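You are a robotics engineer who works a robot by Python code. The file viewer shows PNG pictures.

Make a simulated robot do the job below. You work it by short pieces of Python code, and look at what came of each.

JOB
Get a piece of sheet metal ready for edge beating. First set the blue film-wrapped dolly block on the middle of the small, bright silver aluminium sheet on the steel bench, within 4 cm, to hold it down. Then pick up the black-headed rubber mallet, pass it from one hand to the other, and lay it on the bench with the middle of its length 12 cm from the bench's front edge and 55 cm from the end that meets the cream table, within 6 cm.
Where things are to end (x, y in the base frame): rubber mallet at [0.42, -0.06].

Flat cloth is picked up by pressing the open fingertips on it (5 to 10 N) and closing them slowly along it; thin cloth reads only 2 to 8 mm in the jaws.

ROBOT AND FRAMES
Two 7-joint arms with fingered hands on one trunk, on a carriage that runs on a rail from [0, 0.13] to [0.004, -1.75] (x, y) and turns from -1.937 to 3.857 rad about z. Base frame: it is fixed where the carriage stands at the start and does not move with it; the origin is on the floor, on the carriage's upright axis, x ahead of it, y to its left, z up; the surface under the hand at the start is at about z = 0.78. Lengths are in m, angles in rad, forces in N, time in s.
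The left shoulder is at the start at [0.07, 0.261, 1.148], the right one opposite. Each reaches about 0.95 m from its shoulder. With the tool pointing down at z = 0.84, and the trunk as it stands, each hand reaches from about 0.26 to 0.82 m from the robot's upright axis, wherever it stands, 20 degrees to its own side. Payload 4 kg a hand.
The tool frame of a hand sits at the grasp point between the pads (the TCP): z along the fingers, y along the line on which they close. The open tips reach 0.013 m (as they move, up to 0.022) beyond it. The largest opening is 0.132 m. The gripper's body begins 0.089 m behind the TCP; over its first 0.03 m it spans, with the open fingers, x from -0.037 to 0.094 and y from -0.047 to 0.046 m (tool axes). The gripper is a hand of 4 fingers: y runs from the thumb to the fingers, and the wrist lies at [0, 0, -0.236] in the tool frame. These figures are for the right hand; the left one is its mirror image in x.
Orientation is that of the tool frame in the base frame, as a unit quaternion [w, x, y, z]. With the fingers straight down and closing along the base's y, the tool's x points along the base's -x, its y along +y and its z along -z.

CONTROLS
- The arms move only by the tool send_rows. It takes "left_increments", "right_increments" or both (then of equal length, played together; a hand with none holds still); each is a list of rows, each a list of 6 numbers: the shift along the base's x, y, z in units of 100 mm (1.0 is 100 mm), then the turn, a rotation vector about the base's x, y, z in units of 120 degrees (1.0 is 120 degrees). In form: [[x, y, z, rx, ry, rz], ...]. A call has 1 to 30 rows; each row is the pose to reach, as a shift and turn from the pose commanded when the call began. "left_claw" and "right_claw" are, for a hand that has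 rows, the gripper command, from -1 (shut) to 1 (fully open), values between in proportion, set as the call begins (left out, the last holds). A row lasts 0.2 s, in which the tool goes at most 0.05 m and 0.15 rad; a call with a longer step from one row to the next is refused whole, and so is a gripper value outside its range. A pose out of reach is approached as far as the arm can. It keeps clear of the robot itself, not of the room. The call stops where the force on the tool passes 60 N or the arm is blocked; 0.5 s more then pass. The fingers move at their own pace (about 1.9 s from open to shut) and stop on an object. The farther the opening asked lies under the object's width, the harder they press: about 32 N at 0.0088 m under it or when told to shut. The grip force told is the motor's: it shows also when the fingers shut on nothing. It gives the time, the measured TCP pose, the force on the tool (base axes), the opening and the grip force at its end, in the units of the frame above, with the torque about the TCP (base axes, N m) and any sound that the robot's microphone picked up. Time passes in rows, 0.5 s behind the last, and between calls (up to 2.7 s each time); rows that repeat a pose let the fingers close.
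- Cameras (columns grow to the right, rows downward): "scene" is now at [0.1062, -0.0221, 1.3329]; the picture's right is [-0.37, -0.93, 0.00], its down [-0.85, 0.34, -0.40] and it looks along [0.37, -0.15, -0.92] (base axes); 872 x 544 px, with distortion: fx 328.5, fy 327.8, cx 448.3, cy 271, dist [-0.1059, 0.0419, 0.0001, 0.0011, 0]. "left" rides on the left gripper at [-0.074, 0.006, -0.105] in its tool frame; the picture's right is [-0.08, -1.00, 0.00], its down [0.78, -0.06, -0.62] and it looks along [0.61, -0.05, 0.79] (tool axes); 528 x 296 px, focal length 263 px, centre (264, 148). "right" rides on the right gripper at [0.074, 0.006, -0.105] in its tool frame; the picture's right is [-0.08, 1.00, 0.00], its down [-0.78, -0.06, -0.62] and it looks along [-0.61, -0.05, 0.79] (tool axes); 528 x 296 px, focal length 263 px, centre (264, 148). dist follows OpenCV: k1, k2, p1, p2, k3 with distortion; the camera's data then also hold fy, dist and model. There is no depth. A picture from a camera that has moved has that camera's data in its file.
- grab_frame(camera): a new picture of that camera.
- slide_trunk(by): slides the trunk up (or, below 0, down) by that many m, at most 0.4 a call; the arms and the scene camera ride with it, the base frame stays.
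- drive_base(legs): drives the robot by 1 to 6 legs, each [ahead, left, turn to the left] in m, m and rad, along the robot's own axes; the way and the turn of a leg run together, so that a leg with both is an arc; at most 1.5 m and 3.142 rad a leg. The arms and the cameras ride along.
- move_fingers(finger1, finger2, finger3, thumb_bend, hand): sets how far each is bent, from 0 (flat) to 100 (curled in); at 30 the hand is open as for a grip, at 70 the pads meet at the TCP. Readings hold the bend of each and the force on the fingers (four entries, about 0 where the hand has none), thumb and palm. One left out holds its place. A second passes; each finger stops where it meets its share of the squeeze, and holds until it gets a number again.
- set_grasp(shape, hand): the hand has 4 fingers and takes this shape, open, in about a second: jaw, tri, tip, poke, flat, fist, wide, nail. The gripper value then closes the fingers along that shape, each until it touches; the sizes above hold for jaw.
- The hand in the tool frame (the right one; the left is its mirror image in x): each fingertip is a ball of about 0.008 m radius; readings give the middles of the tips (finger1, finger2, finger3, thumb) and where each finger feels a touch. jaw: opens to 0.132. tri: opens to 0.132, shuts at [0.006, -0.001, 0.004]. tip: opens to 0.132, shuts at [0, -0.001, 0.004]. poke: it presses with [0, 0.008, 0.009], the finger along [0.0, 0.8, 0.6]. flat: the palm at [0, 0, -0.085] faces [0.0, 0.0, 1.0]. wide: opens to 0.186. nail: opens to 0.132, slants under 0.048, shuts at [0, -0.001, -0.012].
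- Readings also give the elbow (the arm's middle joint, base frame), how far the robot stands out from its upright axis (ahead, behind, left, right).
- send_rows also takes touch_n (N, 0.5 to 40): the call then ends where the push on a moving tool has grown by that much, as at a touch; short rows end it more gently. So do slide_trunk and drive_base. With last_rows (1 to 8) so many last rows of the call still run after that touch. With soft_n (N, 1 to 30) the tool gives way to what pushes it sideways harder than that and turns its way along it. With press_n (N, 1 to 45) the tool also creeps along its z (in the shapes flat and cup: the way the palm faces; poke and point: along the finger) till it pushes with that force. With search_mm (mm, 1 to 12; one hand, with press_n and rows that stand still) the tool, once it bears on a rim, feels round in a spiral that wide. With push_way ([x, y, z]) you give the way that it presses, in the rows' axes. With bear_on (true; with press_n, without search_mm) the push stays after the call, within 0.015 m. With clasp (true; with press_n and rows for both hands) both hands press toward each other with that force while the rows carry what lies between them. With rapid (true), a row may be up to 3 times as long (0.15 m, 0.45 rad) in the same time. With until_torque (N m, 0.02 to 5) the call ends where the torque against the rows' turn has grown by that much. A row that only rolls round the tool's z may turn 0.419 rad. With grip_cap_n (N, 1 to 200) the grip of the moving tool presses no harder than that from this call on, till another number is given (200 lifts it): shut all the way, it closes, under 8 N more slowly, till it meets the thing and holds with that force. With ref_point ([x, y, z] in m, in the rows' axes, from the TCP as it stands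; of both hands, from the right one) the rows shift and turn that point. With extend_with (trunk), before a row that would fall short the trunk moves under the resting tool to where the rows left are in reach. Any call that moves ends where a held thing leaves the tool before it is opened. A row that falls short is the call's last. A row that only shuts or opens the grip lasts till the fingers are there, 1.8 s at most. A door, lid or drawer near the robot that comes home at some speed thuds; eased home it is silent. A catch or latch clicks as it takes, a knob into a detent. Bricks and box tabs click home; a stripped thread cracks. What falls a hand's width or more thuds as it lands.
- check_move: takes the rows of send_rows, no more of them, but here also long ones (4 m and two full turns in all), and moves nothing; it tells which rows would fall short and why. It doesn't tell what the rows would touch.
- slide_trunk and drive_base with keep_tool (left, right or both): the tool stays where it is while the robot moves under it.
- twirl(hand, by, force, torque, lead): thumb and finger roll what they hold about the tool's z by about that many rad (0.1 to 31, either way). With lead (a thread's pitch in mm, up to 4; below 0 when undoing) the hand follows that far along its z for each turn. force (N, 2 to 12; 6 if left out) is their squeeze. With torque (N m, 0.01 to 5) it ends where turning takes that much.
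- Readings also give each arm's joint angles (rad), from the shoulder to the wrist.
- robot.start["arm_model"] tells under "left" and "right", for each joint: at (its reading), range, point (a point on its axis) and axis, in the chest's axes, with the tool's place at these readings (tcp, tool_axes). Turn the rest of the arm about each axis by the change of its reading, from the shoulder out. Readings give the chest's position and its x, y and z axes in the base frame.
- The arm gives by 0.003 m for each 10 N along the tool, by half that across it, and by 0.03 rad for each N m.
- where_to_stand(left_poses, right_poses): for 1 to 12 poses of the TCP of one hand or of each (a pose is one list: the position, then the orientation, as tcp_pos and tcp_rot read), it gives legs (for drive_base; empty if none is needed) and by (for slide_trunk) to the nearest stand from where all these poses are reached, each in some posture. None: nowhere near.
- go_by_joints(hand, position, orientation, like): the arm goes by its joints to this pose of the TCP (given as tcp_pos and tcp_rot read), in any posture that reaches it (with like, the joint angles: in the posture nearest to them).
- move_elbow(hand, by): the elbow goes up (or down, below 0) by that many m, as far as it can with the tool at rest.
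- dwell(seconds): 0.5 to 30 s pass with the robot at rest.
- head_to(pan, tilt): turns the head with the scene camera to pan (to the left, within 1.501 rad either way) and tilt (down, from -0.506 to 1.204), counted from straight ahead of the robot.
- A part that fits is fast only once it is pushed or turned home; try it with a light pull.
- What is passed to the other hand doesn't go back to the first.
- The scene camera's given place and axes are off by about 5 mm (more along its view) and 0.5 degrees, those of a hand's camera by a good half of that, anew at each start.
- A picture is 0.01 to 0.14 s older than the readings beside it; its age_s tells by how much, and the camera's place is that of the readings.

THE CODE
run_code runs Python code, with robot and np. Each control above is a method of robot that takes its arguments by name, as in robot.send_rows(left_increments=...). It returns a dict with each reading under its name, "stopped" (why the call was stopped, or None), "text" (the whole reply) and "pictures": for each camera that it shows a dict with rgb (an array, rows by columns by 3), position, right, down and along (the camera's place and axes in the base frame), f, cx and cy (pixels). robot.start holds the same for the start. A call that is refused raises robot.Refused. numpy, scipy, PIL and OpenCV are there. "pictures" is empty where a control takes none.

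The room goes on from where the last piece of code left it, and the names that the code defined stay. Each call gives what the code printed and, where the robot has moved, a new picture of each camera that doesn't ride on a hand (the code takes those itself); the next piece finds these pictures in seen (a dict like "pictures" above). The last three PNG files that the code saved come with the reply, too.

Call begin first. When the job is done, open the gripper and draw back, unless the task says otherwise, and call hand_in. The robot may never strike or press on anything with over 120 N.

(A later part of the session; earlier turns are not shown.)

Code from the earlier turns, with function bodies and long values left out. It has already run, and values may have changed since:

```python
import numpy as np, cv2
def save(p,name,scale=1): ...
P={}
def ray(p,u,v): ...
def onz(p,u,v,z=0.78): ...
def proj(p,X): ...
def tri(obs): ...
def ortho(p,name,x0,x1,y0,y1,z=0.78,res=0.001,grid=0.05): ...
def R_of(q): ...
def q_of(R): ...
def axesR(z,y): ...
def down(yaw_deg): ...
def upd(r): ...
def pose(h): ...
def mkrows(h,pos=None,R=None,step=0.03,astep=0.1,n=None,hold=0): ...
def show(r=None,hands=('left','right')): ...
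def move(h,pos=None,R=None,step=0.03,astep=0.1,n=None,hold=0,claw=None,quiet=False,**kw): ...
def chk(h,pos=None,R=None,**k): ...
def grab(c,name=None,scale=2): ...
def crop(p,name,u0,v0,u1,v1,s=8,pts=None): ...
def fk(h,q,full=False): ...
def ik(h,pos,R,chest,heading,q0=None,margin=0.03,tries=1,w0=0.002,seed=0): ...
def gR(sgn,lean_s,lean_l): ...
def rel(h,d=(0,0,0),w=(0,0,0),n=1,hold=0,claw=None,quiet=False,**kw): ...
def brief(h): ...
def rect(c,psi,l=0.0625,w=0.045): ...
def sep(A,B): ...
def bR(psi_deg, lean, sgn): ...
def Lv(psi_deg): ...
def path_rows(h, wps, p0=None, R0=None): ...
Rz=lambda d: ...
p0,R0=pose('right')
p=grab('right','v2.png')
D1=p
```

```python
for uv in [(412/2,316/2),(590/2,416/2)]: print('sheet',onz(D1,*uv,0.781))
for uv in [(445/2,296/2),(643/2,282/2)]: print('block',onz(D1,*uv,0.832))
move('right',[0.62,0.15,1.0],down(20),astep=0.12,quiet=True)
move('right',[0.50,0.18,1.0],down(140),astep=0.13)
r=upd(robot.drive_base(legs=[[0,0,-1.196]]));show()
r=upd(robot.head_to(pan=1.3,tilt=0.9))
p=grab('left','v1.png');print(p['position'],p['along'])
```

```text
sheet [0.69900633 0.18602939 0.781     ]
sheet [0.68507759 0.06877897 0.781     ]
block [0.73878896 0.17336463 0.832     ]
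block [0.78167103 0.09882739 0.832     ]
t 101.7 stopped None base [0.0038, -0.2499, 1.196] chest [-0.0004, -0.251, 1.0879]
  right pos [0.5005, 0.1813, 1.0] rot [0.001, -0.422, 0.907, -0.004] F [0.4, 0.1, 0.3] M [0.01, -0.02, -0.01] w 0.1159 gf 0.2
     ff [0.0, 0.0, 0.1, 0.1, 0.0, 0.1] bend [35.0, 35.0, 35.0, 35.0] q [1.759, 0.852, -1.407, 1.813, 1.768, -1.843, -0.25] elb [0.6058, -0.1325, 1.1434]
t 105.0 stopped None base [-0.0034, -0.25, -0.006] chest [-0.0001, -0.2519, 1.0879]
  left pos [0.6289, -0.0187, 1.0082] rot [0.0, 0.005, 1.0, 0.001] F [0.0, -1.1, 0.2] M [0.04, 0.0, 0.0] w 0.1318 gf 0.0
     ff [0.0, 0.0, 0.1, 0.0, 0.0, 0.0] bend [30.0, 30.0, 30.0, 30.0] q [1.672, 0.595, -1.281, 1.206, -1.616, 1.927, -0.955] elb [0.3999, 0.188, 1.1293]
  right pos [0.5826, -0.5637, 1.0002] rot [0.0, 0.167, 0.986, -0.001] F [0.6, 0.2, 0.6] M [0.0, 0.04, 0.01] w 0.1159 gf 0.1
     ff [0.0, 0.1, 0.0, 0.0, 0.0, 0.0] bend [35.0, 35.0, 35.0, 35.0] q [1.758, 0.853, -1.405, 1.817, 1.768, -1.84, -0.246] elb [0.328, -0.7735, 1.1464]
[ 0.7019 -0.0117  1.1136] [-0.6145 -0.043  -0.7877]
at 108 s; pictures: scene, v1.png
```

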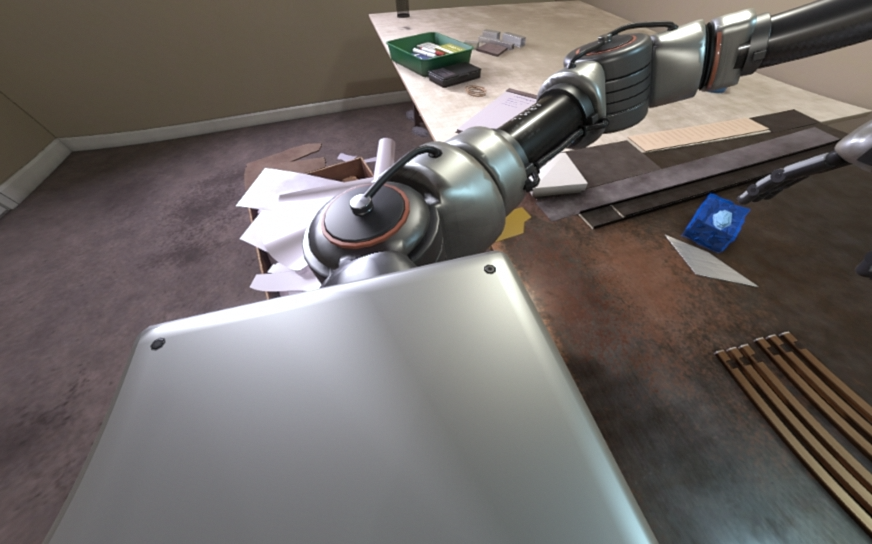

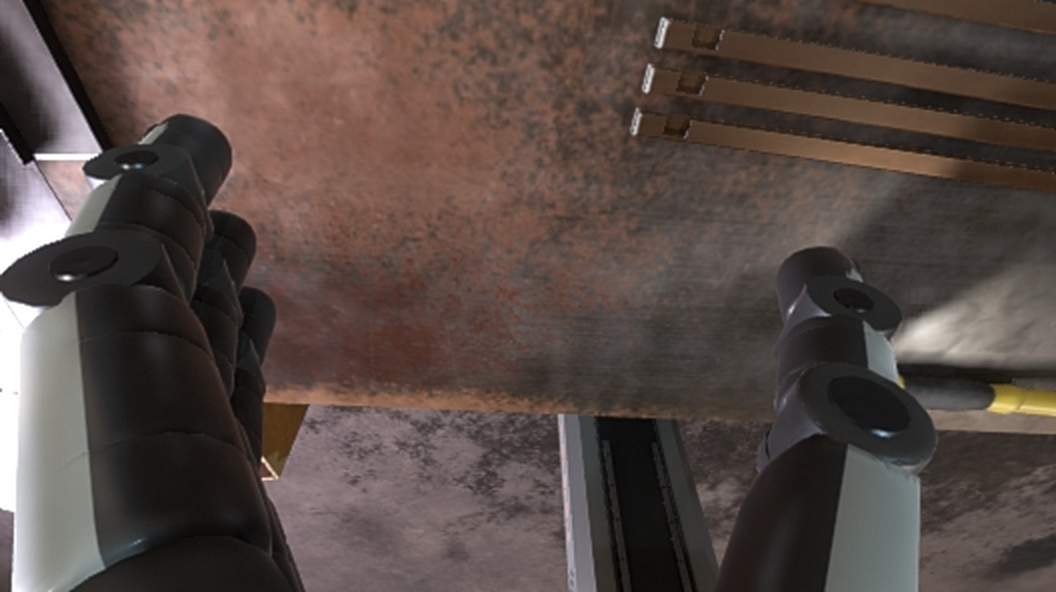

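```python
X,e=tri([(P['left'],403/2,461/2),(p,276/2,479/2)]);print('box corner',X,e)
if X[1]>0.36:
    r=upd(robot.head_to(pan=0.3,tilt=0.75))
    r=upd(robot.drive_base(legs=[[0,0.36,0],[0,0,-0.30]]));show();print(r['stands out'])
```

```text
box corner [-0.28657645  0.43535538  0.49741699] [array([0. , 0.3]), array([-0. , -0.3])]
t 112.6 stopped None base [0.0025, 0.1056, -0.308] chest [-0.0005, 0.1077, 1.0888]
  left pos [0.6687, 0.1447, 1.0065] rot [0.001, 0.153, 0.988, -0.001] F [-0.7, 0.3, 0.7] M [0.03, 0.05, 0.02] w 0.1318 gf 0.1
     ff [0.0, 0.0, 0.0, 0.1, 0.0, 0.1] bend [30.0, 30.0, 30.0, 30.0] q [1.672, 0.595, -1.279, 1.208, -1.616, 1.925, -0.955] elb [0.5061, 0.4117, 1.129]
  right pos [0.4633, -0.3629, 0.9994] rot [-0.001, 0.311, 0.95, -0.004] F [-0.1, -0.1, 0.0] M [0.0, 0.04, -0.01] w 0.1159 gf 0.1
     ff [0.0, 0.0, 0.0, 0.1, 0.0, 0.0] bend [35.0, 35.0, 35.0, 35.0] q [1.759, 0.853, -1.407, 1.815, 1.768, -1.84, -0.246] elb [0.1592, -0.4888, 1.1452]
[0.745, 0.218, 0.525, 2.006]
at 113 s; pictures: scene
```

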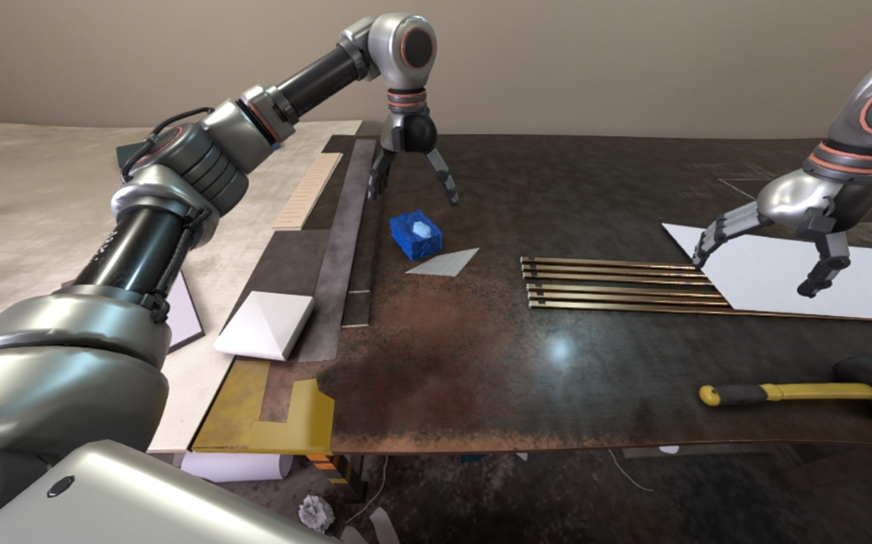

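```python
SC1=seen['scene']
r=upd(robot.slide_trunk(by=-0.03))
cS=np.array([0.812,0.166,0.805]);L30=Lv(30)
RR=bR(30,45,-1);RL=bR(30,3,-1)
zR=RR.as_matrix()[:,2];zL=RL.as_matrix()[:,2]
pr=cS-0.036*L30+[0,0,0.002]-0.005*zR;pl=cS+0.032*L30-0.005*zL+[0,0,-0.005]
print(pr,pl)
def both_rows(wl,wr): return dict(left_increments=path_rows('left',wl),right_increments=path_rows('right',wr))
up=np.array([0,0,0.05]);dT=np.array([0.731,0.09,0.805])-cS
a=both_rows([(pl+[0,0,0.09],RL,6),(pl,RL,3),(pl+up,RL,2),(pl+up+dT,RL,3),(pl+dT,RL,2)],[(pr-0.07*zR+[0,0,0.02],RR,6),(pr,RR,3),(pr+up,RR,2),(pr+up+dT,RR,3),(pr+dT,RR,2)])
print(robot.check_move(**a)['text'])
```

```text
[0.77776122 0.14623223 0.81053553] [0.83948619 0.18186916 0.80499315]
every row is in reach
left fingertips at the last pose, as now bent (base frame): [[0.741, 0.182, 0.801], [0.721, 0.171, 0.8], [0.702, 0.159, 0.799], [0.796, 0.041, 0.801]]
right fingertips at the last pose, as now bent (base frame): [[0.655, 0.12, 0.791], [0.669, 0.13, 0.807], [0.682, 0.137, 0.824], [0.735, 0.013, 0.808]]
at 114 s; pictures: scene
```

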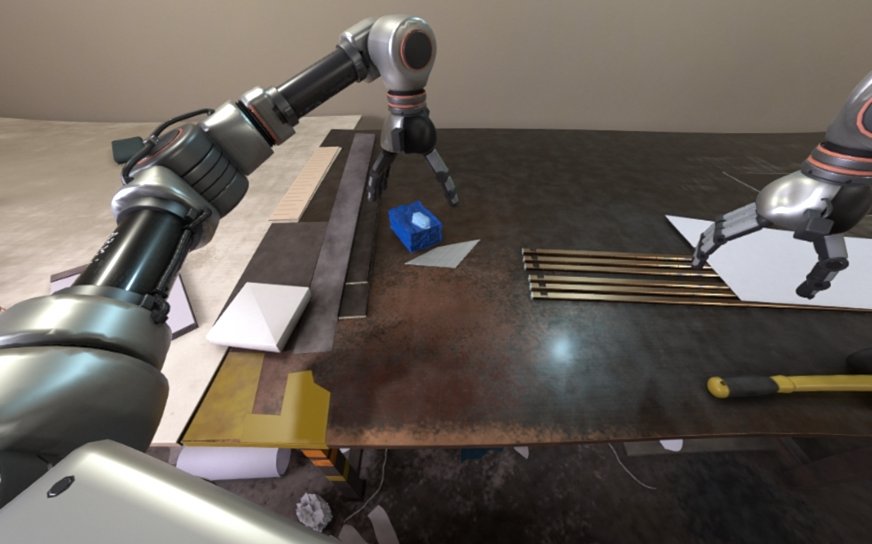

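```python
RR=bR(30,43,-1);zR=RR.as_matrix()[:,2]
pr=cS-0.037*L30+[0,0,0.004]-0.005*zR
a=both_rows([(pl+[0,0,0.08],RL,16),(pl+[0,0,0.08],RL,2)],[(pr-0.10*zR+[0,0,0.0],RR,16),(pr-0.10*zR,RR,2)])
t=robot.check_move(**a)['text'];print(t)
if 'every row' in t:
    r=upd(robot.send_rows(**a,left_claw=0.75));show()
pL=grab('left','v1.png');pR=grab('right','v2.png')
```

```text
every row is in reach
left fingertips at the last pose, as now bent (base frame): [[0.822, 0.258, 0.881], [0.802, 0.247, 0.88], [0.783, 0.235, 0.879], [0.877, 0.117, 0.881]]
right fingertips at the last pose, as now bent (base frame): [[0.675, 0.161, 0.867], [0.69, 0.171, 0.882], [0.704, 0.179, 0.898], [0.756, 0.055, 0.883]]
t 118.0 stopped None base [0.0025, 0.1055, -0.308] chest [-0.0011, 0.1065, 1.054]
  left pos [0.839, 0.1834, 0.8851] rot [0.024, -0.258, 0.966, 0.009] F [-0.6, 0.3, 0.1] M [0.02, 0.04, -0.02] w 0.1143 gf 0.0
     ff [0.1, 0.0, 0.1, 0.1, 0.0, 0.1] bend [35.0, 35.0, 35.0, 36.0] q [1.667, 0.192, -1.454, 0.044, -1.737, 1.635, -0.894] elb [0.5113, 0.2608, 1.0946]
  right pos [0.7191, 0.1122, 0.886] rot [0.354, -0.241, 0.899, 0.096] F [-0.5, 0.4, -1.1] M [0.0, -0.01, 0.0] w 0.1159 gf 0.1
     ff [0.2, 0.0, 0.0, 0.0, 0.0, 0.0] bend [35.0, 35.0, 35.0, 35.0] q [1.51, -0.052, -1.566, 1.37, 1.031, -0.963, -0.827] elb [0.3554, -0.2283, 1.0298]
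at 118 s; pictures: scene, v1.png, v2.png
```

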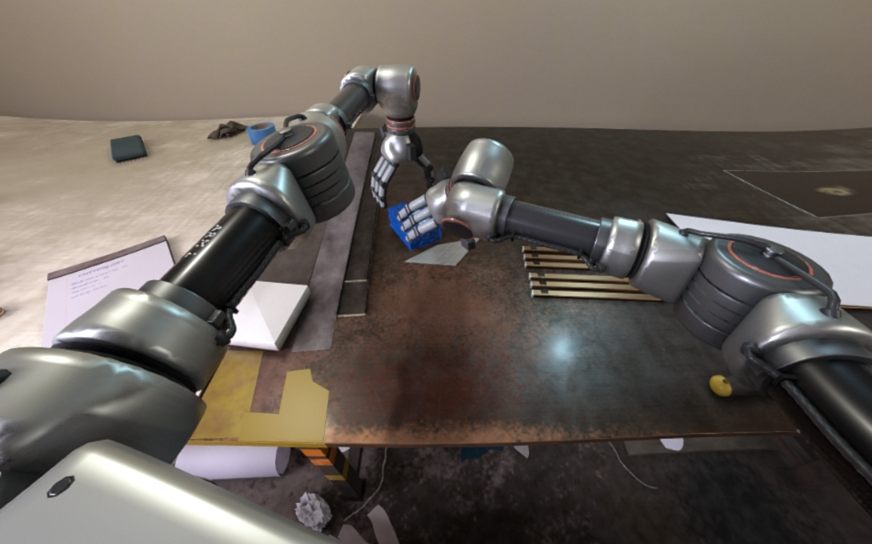

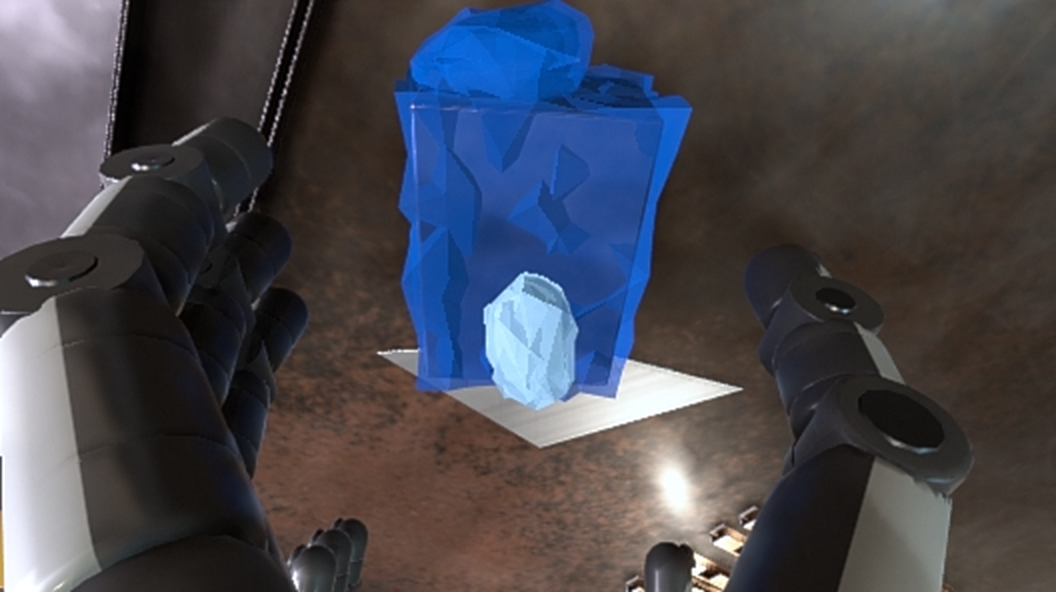

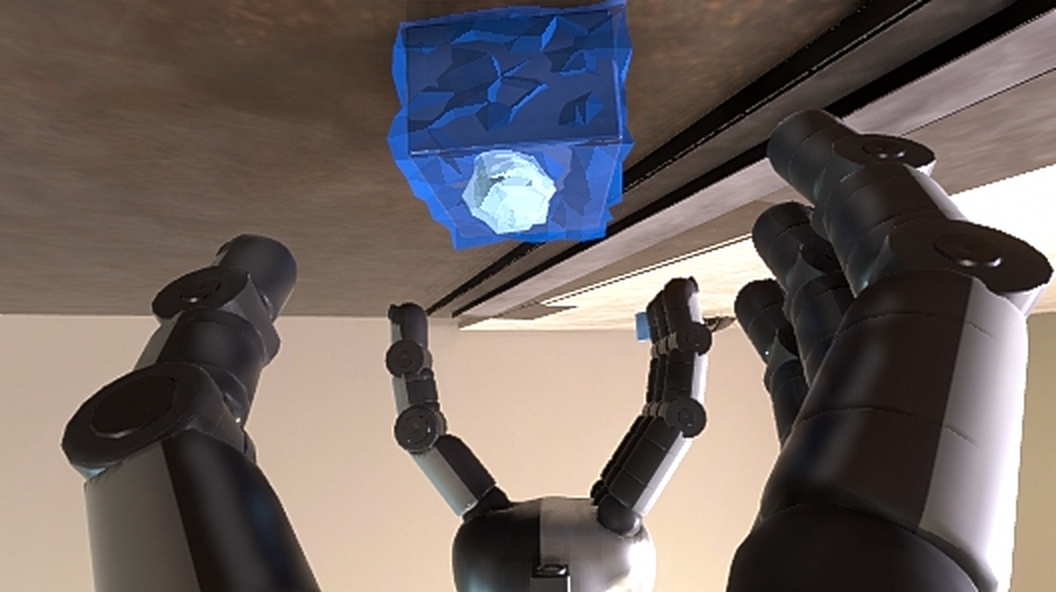

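```python
cs={'farL':[(395,92),(605,238)],'farR':[(692,108),(456,249)],'nearL':[(416,391),(633,143)],'nearR':[(616,398),(387,139)]}
S30=np.array([L30[1],-L30[0],0])
for k,(a_,b_) in cs.items():
    X,e=tri([(pL,a_[0]/2,a_[1]/2),(pR,b_[0]/2,b_[1]/2)]);print(k,X.round(4),e,'L',((X-cS)@L30).round(4),'S',((X-cS)@S30).round(4))
for uv in [(377,353),(742,389),(541,447)]: print('sheet',onz(pL,uv[0]/2,uv[1]/2,0.781))
for hd,by,cz in [(-0.308,0.1055,1.054),(-0.36,0.12,1.054),(-0.40,0.12,1.054)]:
  for ll in (3,7):
    RLx=bR(30,ll,-1)
    print(hd,ll,'L',ik('left',pl+[0,0,0.04],RLx,[0,by,cz],hd,q0=r['left_joint angles'])[:2],'R',ik('right',pr,RR,[0,by,cz],hd,q0=r['right_joint angles'])[:2])
```

```text
farL [0.8434 0.2289 0.8367] [array([ 4.2, -0.1]), array([2.1, 0.3])] L 0.0586 S -0.0388
farR [0.8875 0.1549 0.8359] [array([2.9, 0.7]), array([ 1.4, -0.5])] L 0.0598 S 0.0474
nearL [0.7389 0.1677 0.8362] [array([ 3.5, -0.6]), array([4.3, 0.7])] L -0.0624 S -0.038
nearR [0.7764 0.0912 0.8298] [array([0.9, 0.4]), array([ 1.2, -0.5])] L -0.0683 S 0.0469
sheet [0.69490179 0.18232494 0.781     ]
sheet [ 7.86690032e-01 -6.86248447e-04  7.81000000e-01]
sheet [0.68100165 0.0646581  0.781     ]
-0.308 3 L (np.float64(0.0), array([ 1.6 ,  0.27, -1.45,  0.21, -1.73,  1.59, -0.8 ])) R (np.float64(0.0), array([ 1.41, -0.31, -1.62,  0.87,  1.11, -0.79, -1.06]))
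-0.308 7 L (np.float64(0.0), array([ 1.6 ,  0.35, -1.47,  0.42, -1.75,  1.56, -0.68])) R (np.float64(0.0), array([ 1.41, -0.31, -1.62,  0.87,  1.11, -0.79, -1.06]))
-0.36 3 L (np.float64(0.0), array([ 1.59,  0.39, -1.45,  0.39, -1.72,  1.6 , -0.7 ])) R (np.float64(0.0008), array([ 1.45, -0.37, -1.68,  0.8 ,  1.24, -0.73, -1.13]))
-0.36 7 L (np.float64(0.0001), array([ 1.59,  0.44, -1.47,  0.53, -1.75,  1.57, -0.6 ])) R (np.float64(0.0008), array([ 1.45, -0.37, -1.68,  0.8 ,  1.24, -0.73, -1.13]))
-0.4 3 L (np.float64(0.0001), array([ 1.59,  0.5 , -1.45,  0.51, -1.72,  1.61, -0.64])) R (np.float64(0.0129), array([ 1.44, -0.37, -1.7 ,  0.85,  1.2 , -0.69, -1.08]))
-0.4 7 L (np.float64(0.0001), array([ 1.59,  0.54, -1.47,  0.63, -1.75,  1.58, -0.56])) R (np.float64(0.0129), array([ 1.44, -0.37, -1.7 ,  0.85,  1.2 , -0.69, -1.08]))
at 118 s; pictures: none, as the robot has not moved
```

```python
cS=cS+0.003*S30-0.002*L30
RL=bR(30,6,-1);zL=RL.as_matrix()[:,2];RR=bR(30,44,-1);zR=RR.as_matrix()[:,2]
pl=cS+0.030*L30-0.005*zL+[0,0,-0.005]
pr=cS-0.037*L30+[0,0,0.004]-0.005*zR
r=move('left',pl,RL,step=0.012,touch_n=5)
if r['stopped'] is None:
    chk('right',pr,RR,step=0.012)
    r=move('right',pr-0.03*zR,RR,step=0.012,touch_n=5)
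pL=grab('left','v1.png');pR=grab('right','v2.png')
```

```text
t 121.7 stopped None base [0.0026, 0.1055, -0.308] chest [-0.0011, 0.1068, 1.054]
  left pos [0.8366, 0.1762, 0.8056] rot [0.052, -0.257, 0.965, 0.012] F [-0.1, 0.8, 0.8] M [-0.01, 0.03, 0.0] w 0.1143 gf 0.1
     ff [0.0, 0.0, 0.0, 0.0, 0.0, 0.1] bend [35.0, 35.0, 35.0, 36.0] q [1.539, 0.337, -1.473, 0.396, -1.744, 1.508, -0.681] elb [0.5192, 0.3149, 1.0489]
every row is in reach
right fingertips at the last pose, as now bent (base frame): [[0.733, 0.191, 0.793], [0.747, 0.201, 0.808], [0.761, 0.209, 0.825], [0.813, 0.084, 0.81]]
t 124.8 stopped None base [0.0025, 0.1055, -0.308] chest [-0.0009, 0.1068, 1.054]
  right pos [0.7592, 0.1315, 0.8347] rot [0.362, -0.24, 0.896, 0.099] F [-1.4, -0.2, 0.5] M [-0.02, 0.01, -0.04] w 0.1159 gf 0.1
     ff [0.0, 0.1, 0.0, 0.0, 0.1, 0.1] bend [35.0, 35.0, 35.0, 35.0] q [1.431, -0.185, -1.602, 1.096, 1.03, -0.833, -0.939] elb [0.3555, -0.1771, 1.0043]
at 125 s; pictures: scene, v1.png, v2.png
```

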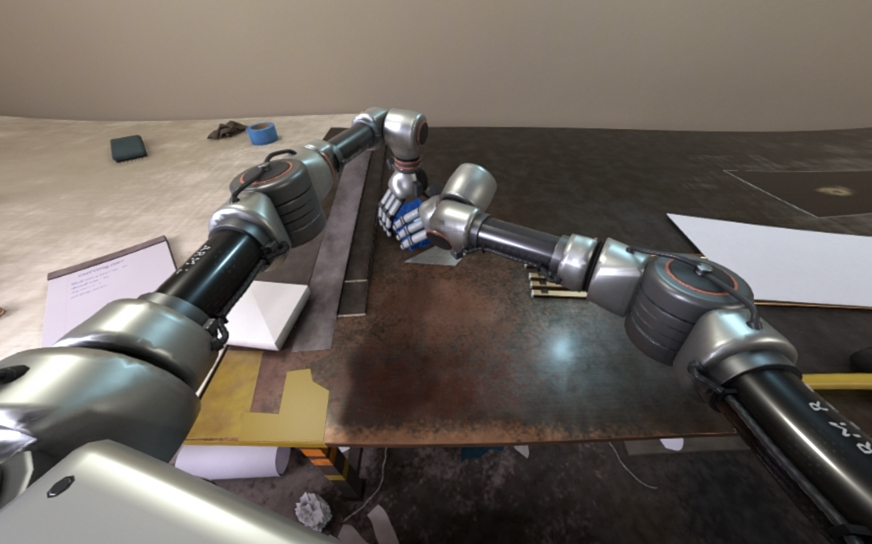

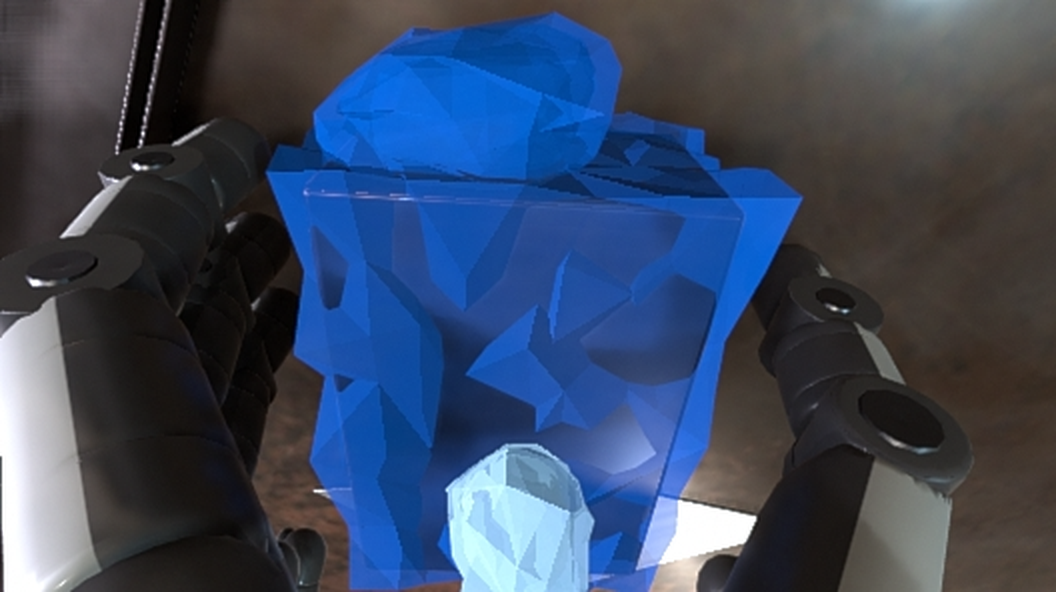

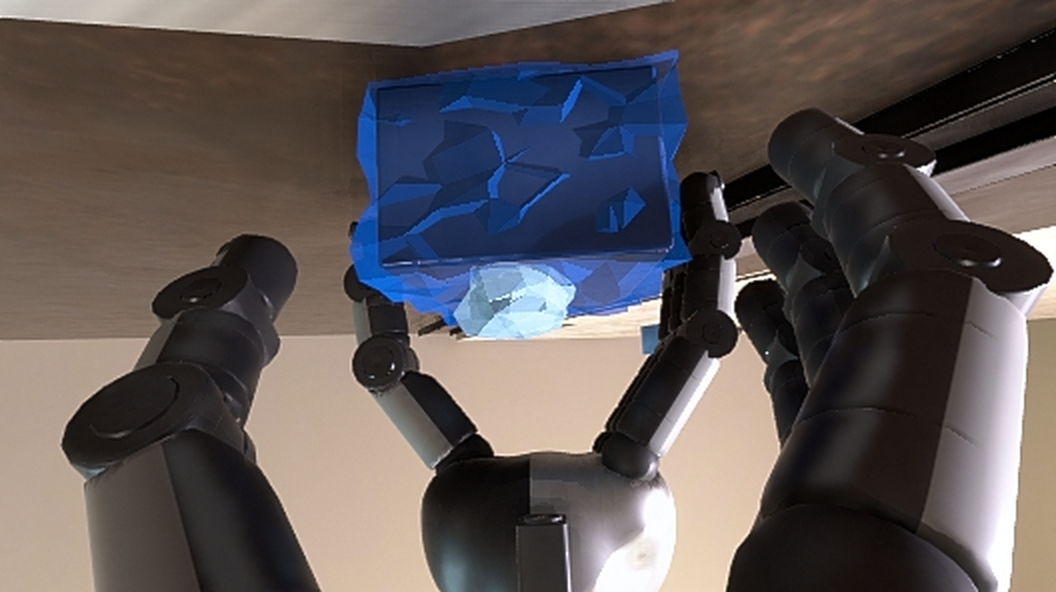

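```python
r=move('right',pr,RR,step=0.008,touch_n=4)
brief('left')
if r['stopped'] is None:
    z6=[[0.0]*6]*9
    r=upd(robot.send_rows(left_increments=z6,right_increments=z6,left_claw=-1,right_claw=-1))
    brief('left');brief('right')
pL=grab('left','v1.png');pR=grab('right','v2.png')
```

```text
t 126.5 stopped None base [0.0025, 0.1055, -0.308] chest [-0.001, 0.1066, 1.054]
  right pos [0.7765, 0.1418, 0.8107] rot [0.36, -0.243, 0.895, 0.096] F [0.1, -0.4, 0.2] M [0.01, 0.02, 0.0] w 0.1159 gf 0.1
     ff [0.0, 0.0, 0.0, 0.1, 0.1, 0.0] bend [35.0, 35.0, 35.0, 35.0] q [1.403, -0.286, -1.614, 0.901, 1.082, -0.777, -1.045] elb [0.3546, -0.1349, 0.9937]
left t 126.5 stop None pos [0.8366, 0.1759, 0.8059] F [-0.4, -0.3, -0.5] M [0.02, 0.01, -0.01] w 0.1143 ff [0.0, 0.0, 0.0, 0.0, 0.0, 0.1] touch None
left t 130.2 stop None pos [0.8366, 0.176, 0.8054] F [0.23, -0.2, 0.0] M [0.13, 0.03, 0.01] w 0.08 ff [10.0, 10.1, 10.1, 0.0, 30.6, 0.0] touch [[-0.023, 0.0454, 0.0049], [0.0002, 0.0455, 0.0047], [0.023, 0.0444, 0.005], [-0.0002, -0.0441, 0.0021]]
right t 130.2 stop None pos [0.7765, 0.1416, 0.8108] F [0.29, 0.62, 0.26] M [0.1, 0.03, 0.08] w 0.0793 ff [10.4, 11.1, 11.2, 0.0, 32.1, 0.0] touch [[0.0236, 0.0439, 0.0057], [-0.0002, 0.0443, 0.0049], [-0.0228, 0.0436, 0.0056], [-0.0001, -0.0449, 0.0024]]
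at 130 s; pictures: scene, v1.png, v2.png
```

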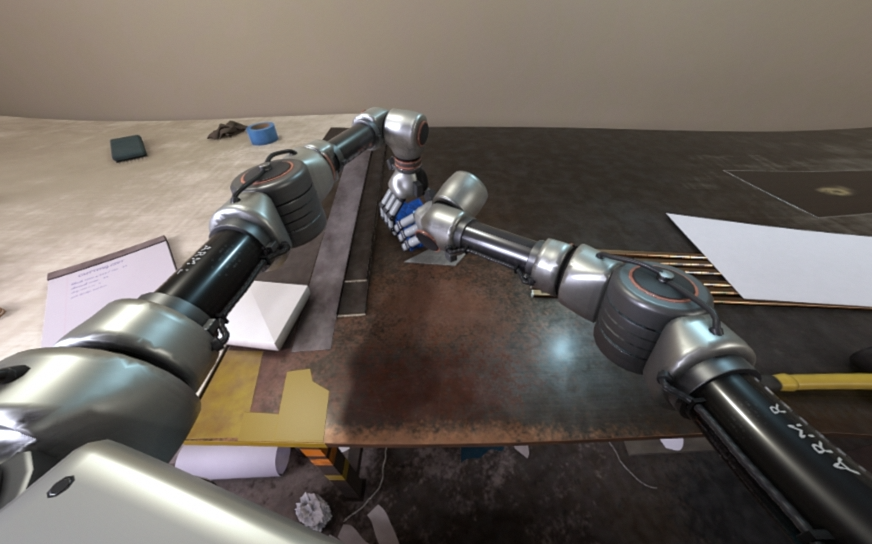

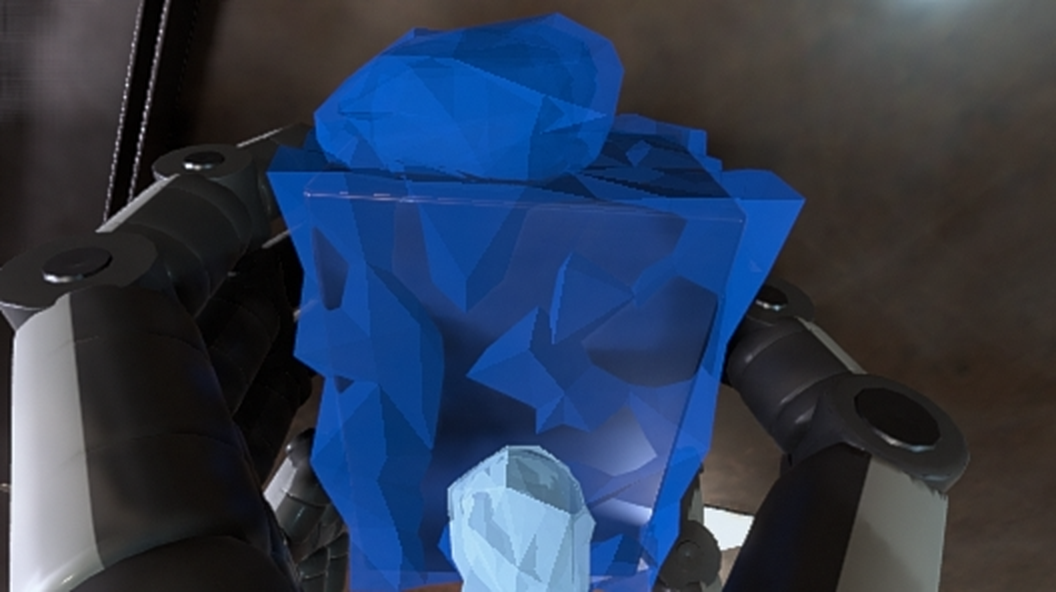

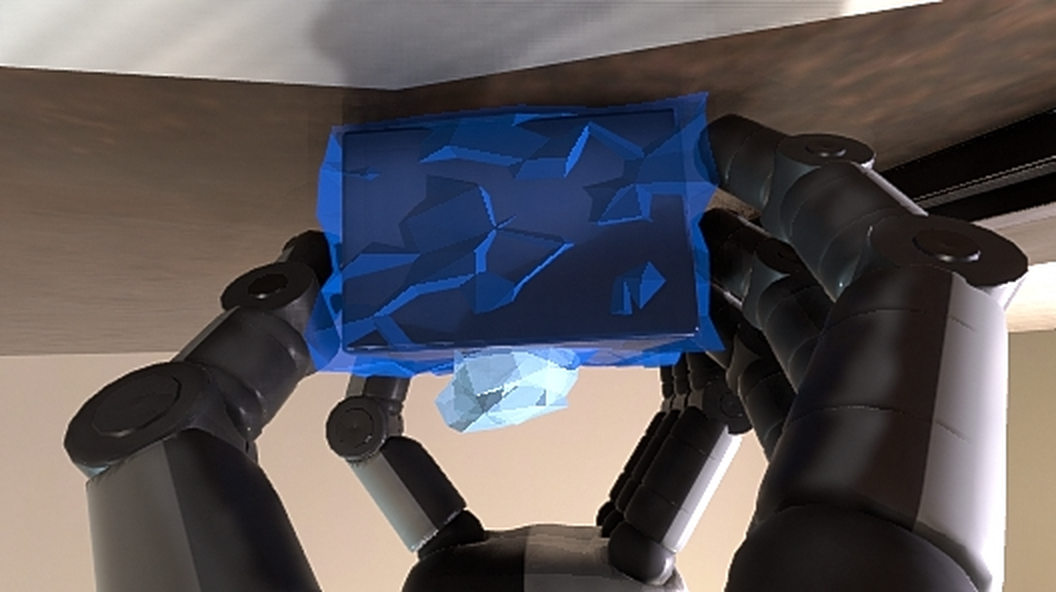

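```python
def rel2(d,n=1,hold=0,dl=(0,0,0),dr=(0,0,0),**kw):
    d=np.array(d,float);a={}
    for h,e in (('left',dl),('right',dr)):
        rows=[list(map(float,np.r_[(d+np.array(e))*(i+1)/n/0.1,0,0,0])) for i in range(n)];a[h+'_increments']=rows+[rows[-1]]*hold
    r=upd(robot.send_rows(**a,**kw));brief('left');brief('right');return r
pl0=pose('left')[0];pr0=pose('right')[0]
r=rel2([-0.002,-0.002,0.025],n=7,hold=3)
pL=grab('left','v1.png');pR=grab('right','v2.png')
```

```text
left t 132.4 stop None pos [0.8377, 0.1744, 0.8247] F [-1.6, -1.75, -20.31] M [-0.03, 0.09, -0.02] w 0.0801 ff [10.2, 10.4, 10.4, 0.1, 31.7, 0.1] touch [[-0.0232, 0.0445, 0.0059], [-0.0004, 0.0454, 0.0051], [0.023, 0.0436, 0.0042], [-0.0006, -0.0433, 0.0029]]
right t 132.4 stop None pos [0.7774, 0.1407, 0.8341] F [1.09, 1.73, -14.98] M [-0.12, 0.12, 0.09] w 0.0795 ff [10.3, 11.4, 11.2, 0.0, 32.2, 0.0] touch [[0.0222, 0.0433, 0.0063], [0.0002, 0.0437, 0.0048], [-0.0233, 0.0441, 0.0053], [-0.0005, -0.0449, 0.0029]]
at 132 s; pictures: scene, v1.png, v2.png
```

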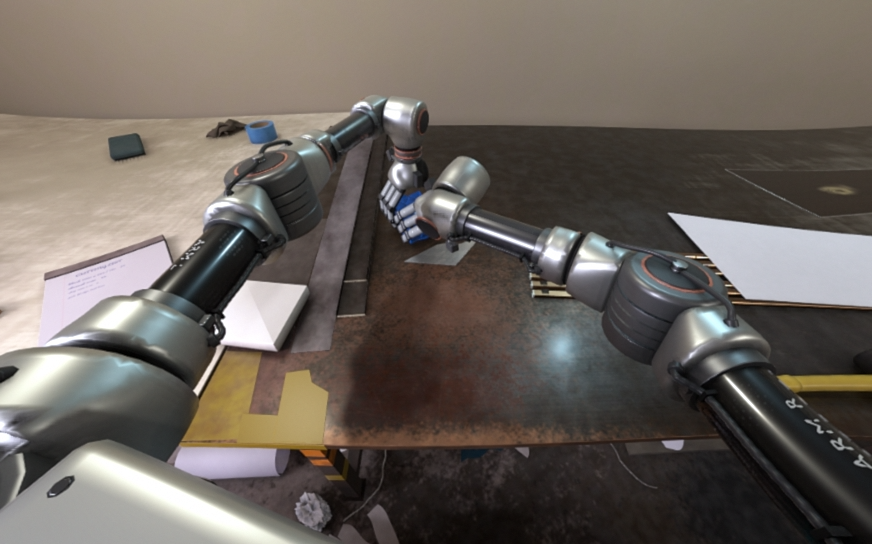

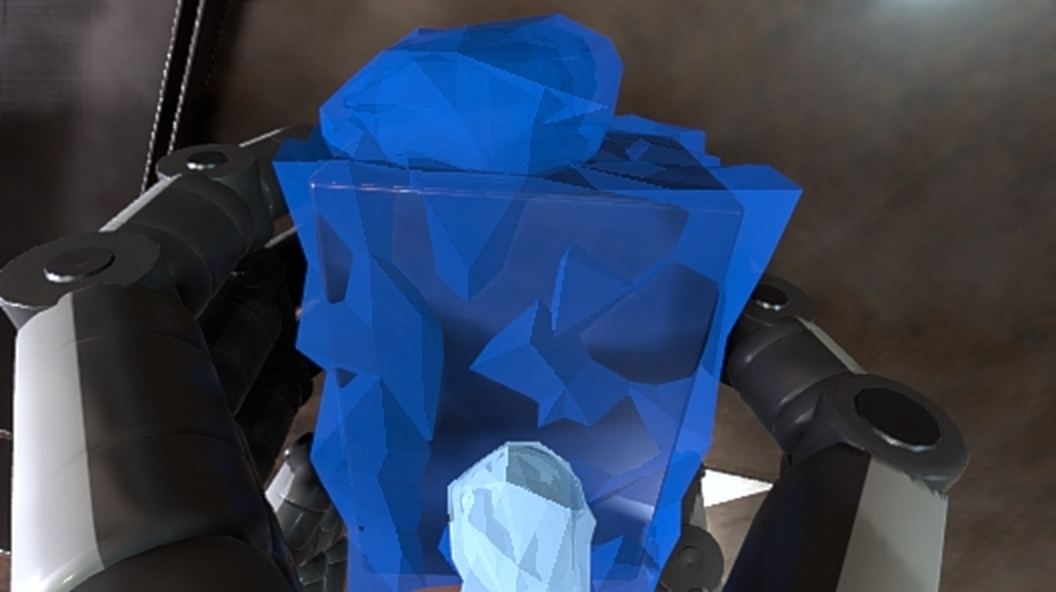

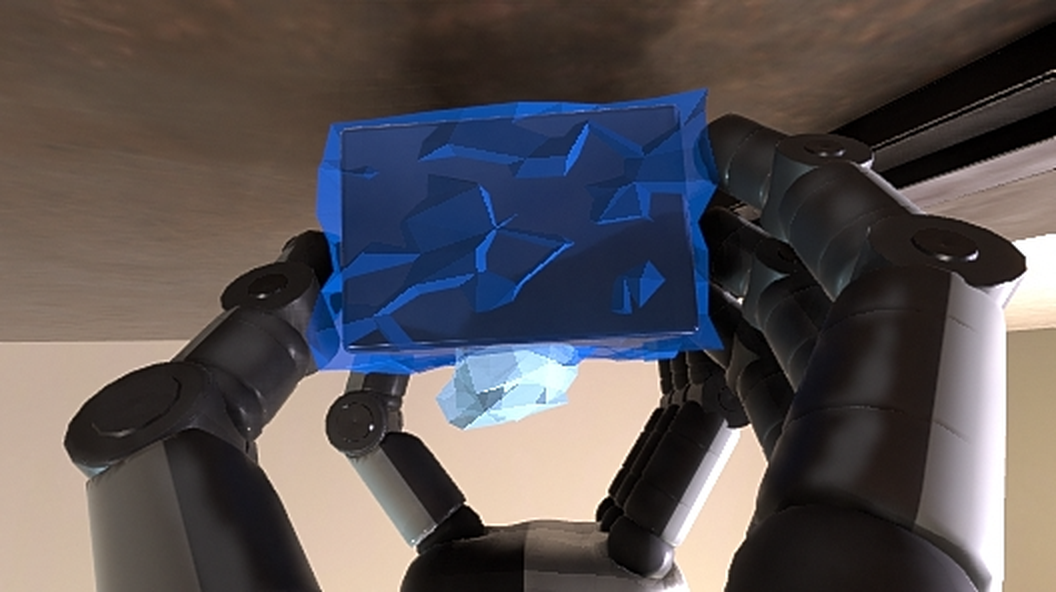

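```python
cT=np.array([0.729,0.088,0.805])
cnow=cS+(pose('left')[0]-pl0+pose('right')[0]-pr0)/2
d=cT-cnow;print(cnow,d)
pts_=[[0.1*d[0],0.1*d[1],0.035],[d[0],d[1],0.035],[d[0],d[1],-0.005]]
rows=[];prev=np.zeros(3)
for q_,n in zip(pts_,(6,10,7)):
    q_=np.array(q_)
    for i in range(1,n+1): rows.append(list(map(float,np.r_[(prev+(q_-prev)*i/n)/0.1,0,0,0])))
    prev=q_
rows+=[rows[-1]]*2
t=robot.check_move(left_increments=rows,right_increments=rows)['text'];print(t)
if 'every row' in t:
    r=upd(robot.send_rows(left_increments=rows,right_increments=rows));brief('left');brief('right')
pL=grab('left','v1.png');pR=grab('right','v2.png')
```

```text
[0.81276795 0.16115192 0.8263    ] [-0.08376795 -0.07315192 -0.0213    ]
every row is in reach
left fingertips at the last pose, as now bent (base frame): [[0.747, 0.156, 0.822], [0.727, 0.144, 0.82], [0.707, 0.133, 0.818], [0.777, 0.058, 0.822]]
right fingertips at the last pose, as now bent (base frame): [[0.655, 0.102, 0.812], [0.669, 0.111, 0.828], [0.683, 0.119, 0.844], [0.718, 0.024, 0.83]]
left t 137.4 stop None pos [0.7537, 0.1013, 0.82] F [-2.03, -1.7, -21.55] M [-0.03, 0.09, -0.03] w 0.0802 ff [10.1, 10.1, 10.2, 0.0, 31.6, 0.1] touch [[-0.0236, 0.0457, 0.0047], [0.0002, 0.0453, 0.005], [0.0227, 0.0442, 0.0047], [-0.0009, -0.0441, 0.0031]]
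right t 137.4 stop None pos [0.6933, 0.0663, 0.8298] F [1.96, 1.7, -14.74] M [-0.07, 0.06, 0.07] w 0.0795 ff [10.6, 11.7, 11.2, 0.0, 32.4, 0.0] touch [[0.0225, 0.0434, 0.0058], [0.0009, 0.0439, 0.0053], [-0.0238, 0.0432, 0.0053], [-0.0004, -0.0454, 0.0029]]
at 137 s; pictures: scene, v1.png, v2.png
```

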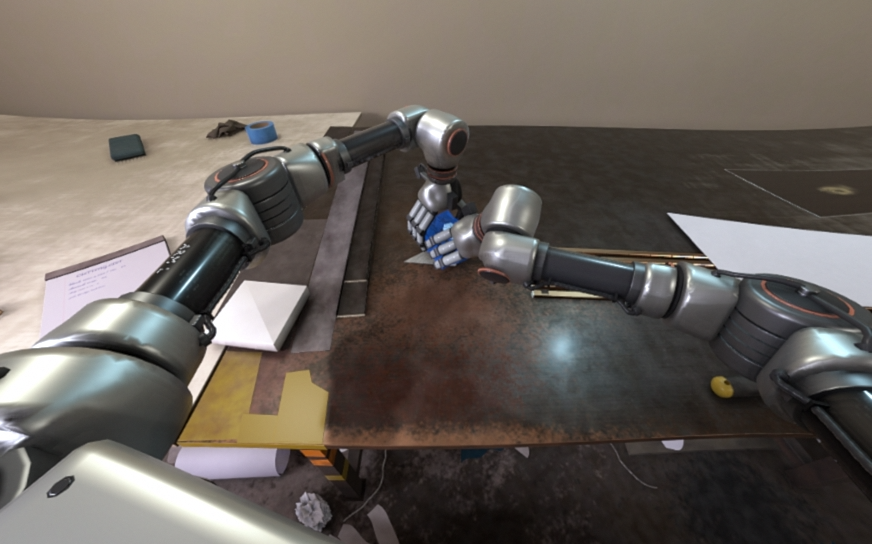

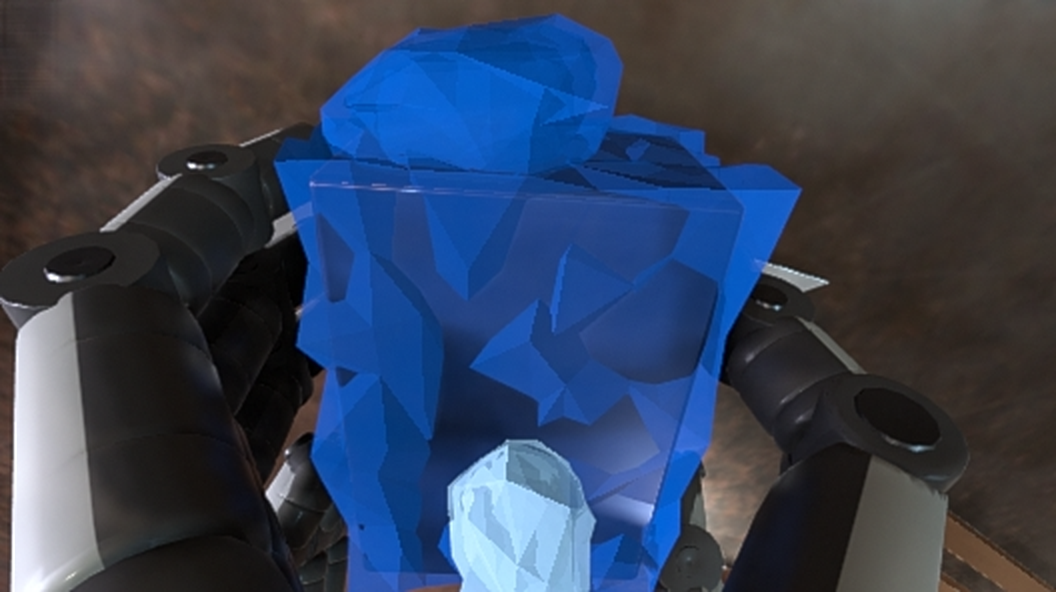

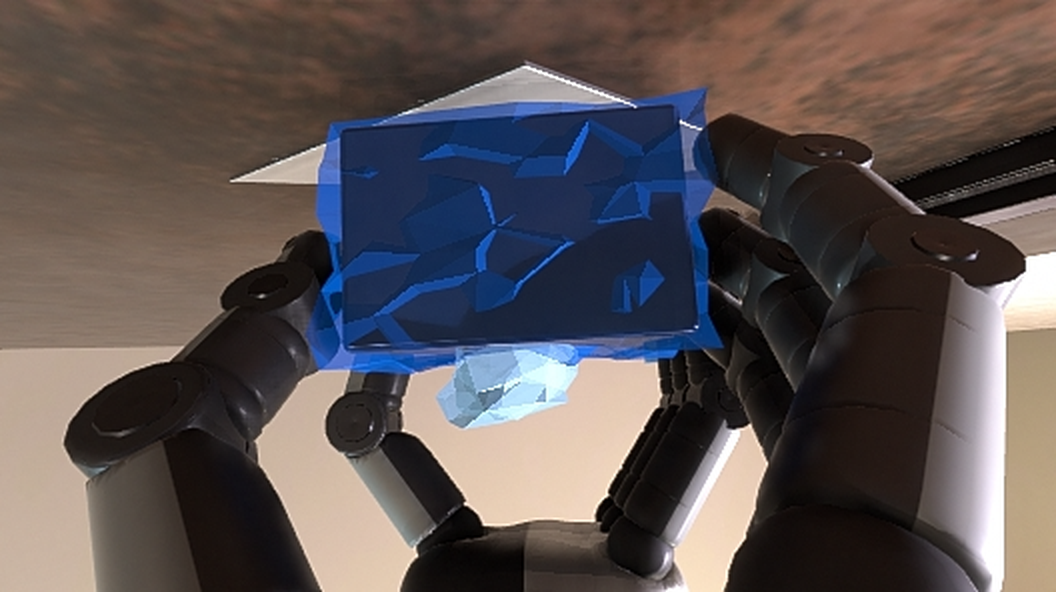

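```python
r=rel2([0.001,0,-0.014],n=9,hold=2)
for k in range(4):
    Fz=r['left_mean force'][2]+r['right_mean force'][2]
    if Fz>-4: break
    r=rel2([0.0005,0,-0.002],n=2,hold=2)
pL=grab('left','v1.png');pR=grab('right','v2.png')
```

```text
left t 139.7 stop None pos [0.7549, 0.1, 0.8089] F [-1.4, -1.51, -19.08] M [0.05, 0.03, 0.01] w 0.0802 ff [10.1, 10.2, 10.4, 0.0, 31.8, 0.0] touch [[-0.023, 0.0445, 0.0051], [0.0006, 0.0451, 0.0054], [0.023, 0.0437, 0.0044], [0.0, -0.0443, 0.0035]]
right t 139.7 stop None pos [0.6944, 0.0656, 0.8154] F [1.07, 1.49, -12.22] M [0.02, 0.01, 0.08] w 0.0795 ff [10.6, 11.5, 11.3, 0.1, 32.6, 0.0] touch [[0.0234, 0.0424, 0.0045], [0.0004, 0.0434, 0.0053], [-0.023, 0.0437, 0.0053], [-0.0001, -0.0451, 0.0027]]
left t 140.6 stop None pos [0.755, 0.0998, 0.8087] F [-2.72, -0.77, -15.78] M [0.14, 0.02, -0.05] w 0.0802 ff [10.4, 10.5, 10.6, 0.0, 31.0, 0.0] touch [[-0.0235, 0.0449, 0.0043], [0.0004, 0.0449, 0.0055], [0.023, 0.0442, 0.0051], [0.0002, -0.0439, 0.0028]]
right t 140.6 stop None pos [0.693, 0.0658, 0.8155] F [0.5, -0.32, -10.47] M [0.11, 0.04, 0.09] w 0.0795 ff [10.4, 11.1, 11.2, 0.0, 33.3, 0.0] touch [[0.0233, 0.0434, 0.0047], [0.0002, 0.0444, 0.0044], [-0.0227, 0.0445, 0.0052], [0.0005, -0.0453, 0.0031]]
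left t 141.5 stop None pos [0.7549, 0.0996, 0.8084] F [-4.48, -0.34, -11.21] M [0.16, -0.02, -0.07] w 0.0802 ff [10.7, 11.0, 10.8, 0.1, 30.1, 0.1] touch [[-0.0237, 0.045, 0.0047], [0.0001, 0.0447, 0.0049], [0.0228, 0.0441, 0.0045], [-0.0001, -0.0439, 0.0037]]
right t 141.5 stop None pos [0.6935, 0.0658, 0.8136] F [2.26, -0.87, -8.89] M [0.12, -0.03, 0.03] w 0.0794 ff [10.4, 10.8, 11.3, 0.1, 34.4, 0.0] touch [[0.0231, 0.0425, 0.005], [0.0005, 0.0438, 0.0047], [-0.0228, 0.045, 0.0052], [-0.0002, -0.0451, 0.0035]]
left t 142.4 stop None pos [0.7554, 0.0995, 0.8085] F [-2.83, 0.08, -8.68] M [0.18, -0.02, -0.1] w 0.0802 ff [10.7, 10.7, 10.7, 0.0, 30.3, 0.1] touch [[-0.0233, 0.0454, 0.0049], [0.0003, 0.045, 0.0047], [0.023, 0.0453, 0.0047], [-0.0004, -0.0432, 0.0028]]
right t 142.4 stop None pos [0.6935, 0.0658, 0.8133] F [1.88, -0.76, -4.78] M [0.2, -0.03, 0.03] w 0.0794 ff [10.3, 10.8, 11.5, 0.0, 34.4, 0.1] touch [[0.0228, 0.0426, 0.0048], [-0.0004, 0.0438, 0.0045], [-0.0235, 0.0439, 0.0055], [0.0002, -0.0453, 0.0034]]
left t 143.3 stop None pos [0.7554, 0.0995, 0.8083] F [-2.3, 0.89, -3.59] M [0.21, 0.02, -0.12] w 0.0802 ff [10.6, 10.7, 10.6, 0.0, 30.3, 0.0] touch [[-0.0239, 0.0452, 0.0045], [0.0003, 0.0449, 0.0055], [0.0233, 0.0449, 0.0059], [-0.0006, -0.0436, 0.0031]]
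right t 143.3 stop None pos [0.6935, 0.0658, 0.8131] F [1.86, -1.02, 0.09] M [0.17, 0.0, 0.0] w 0.0794 ff [10.3, 10.8, 11.6, 0.0, 34.7, 0.0] touch [[0.023, 0.0433, 0.0047], [-0.0002, 0.044, 0.0053], [-0.0233, 0.0441, 0.0046], [0.0001, -0.0453, 0.0025]]
at 143 s; pictures: scene, v1.png, v2.png
```

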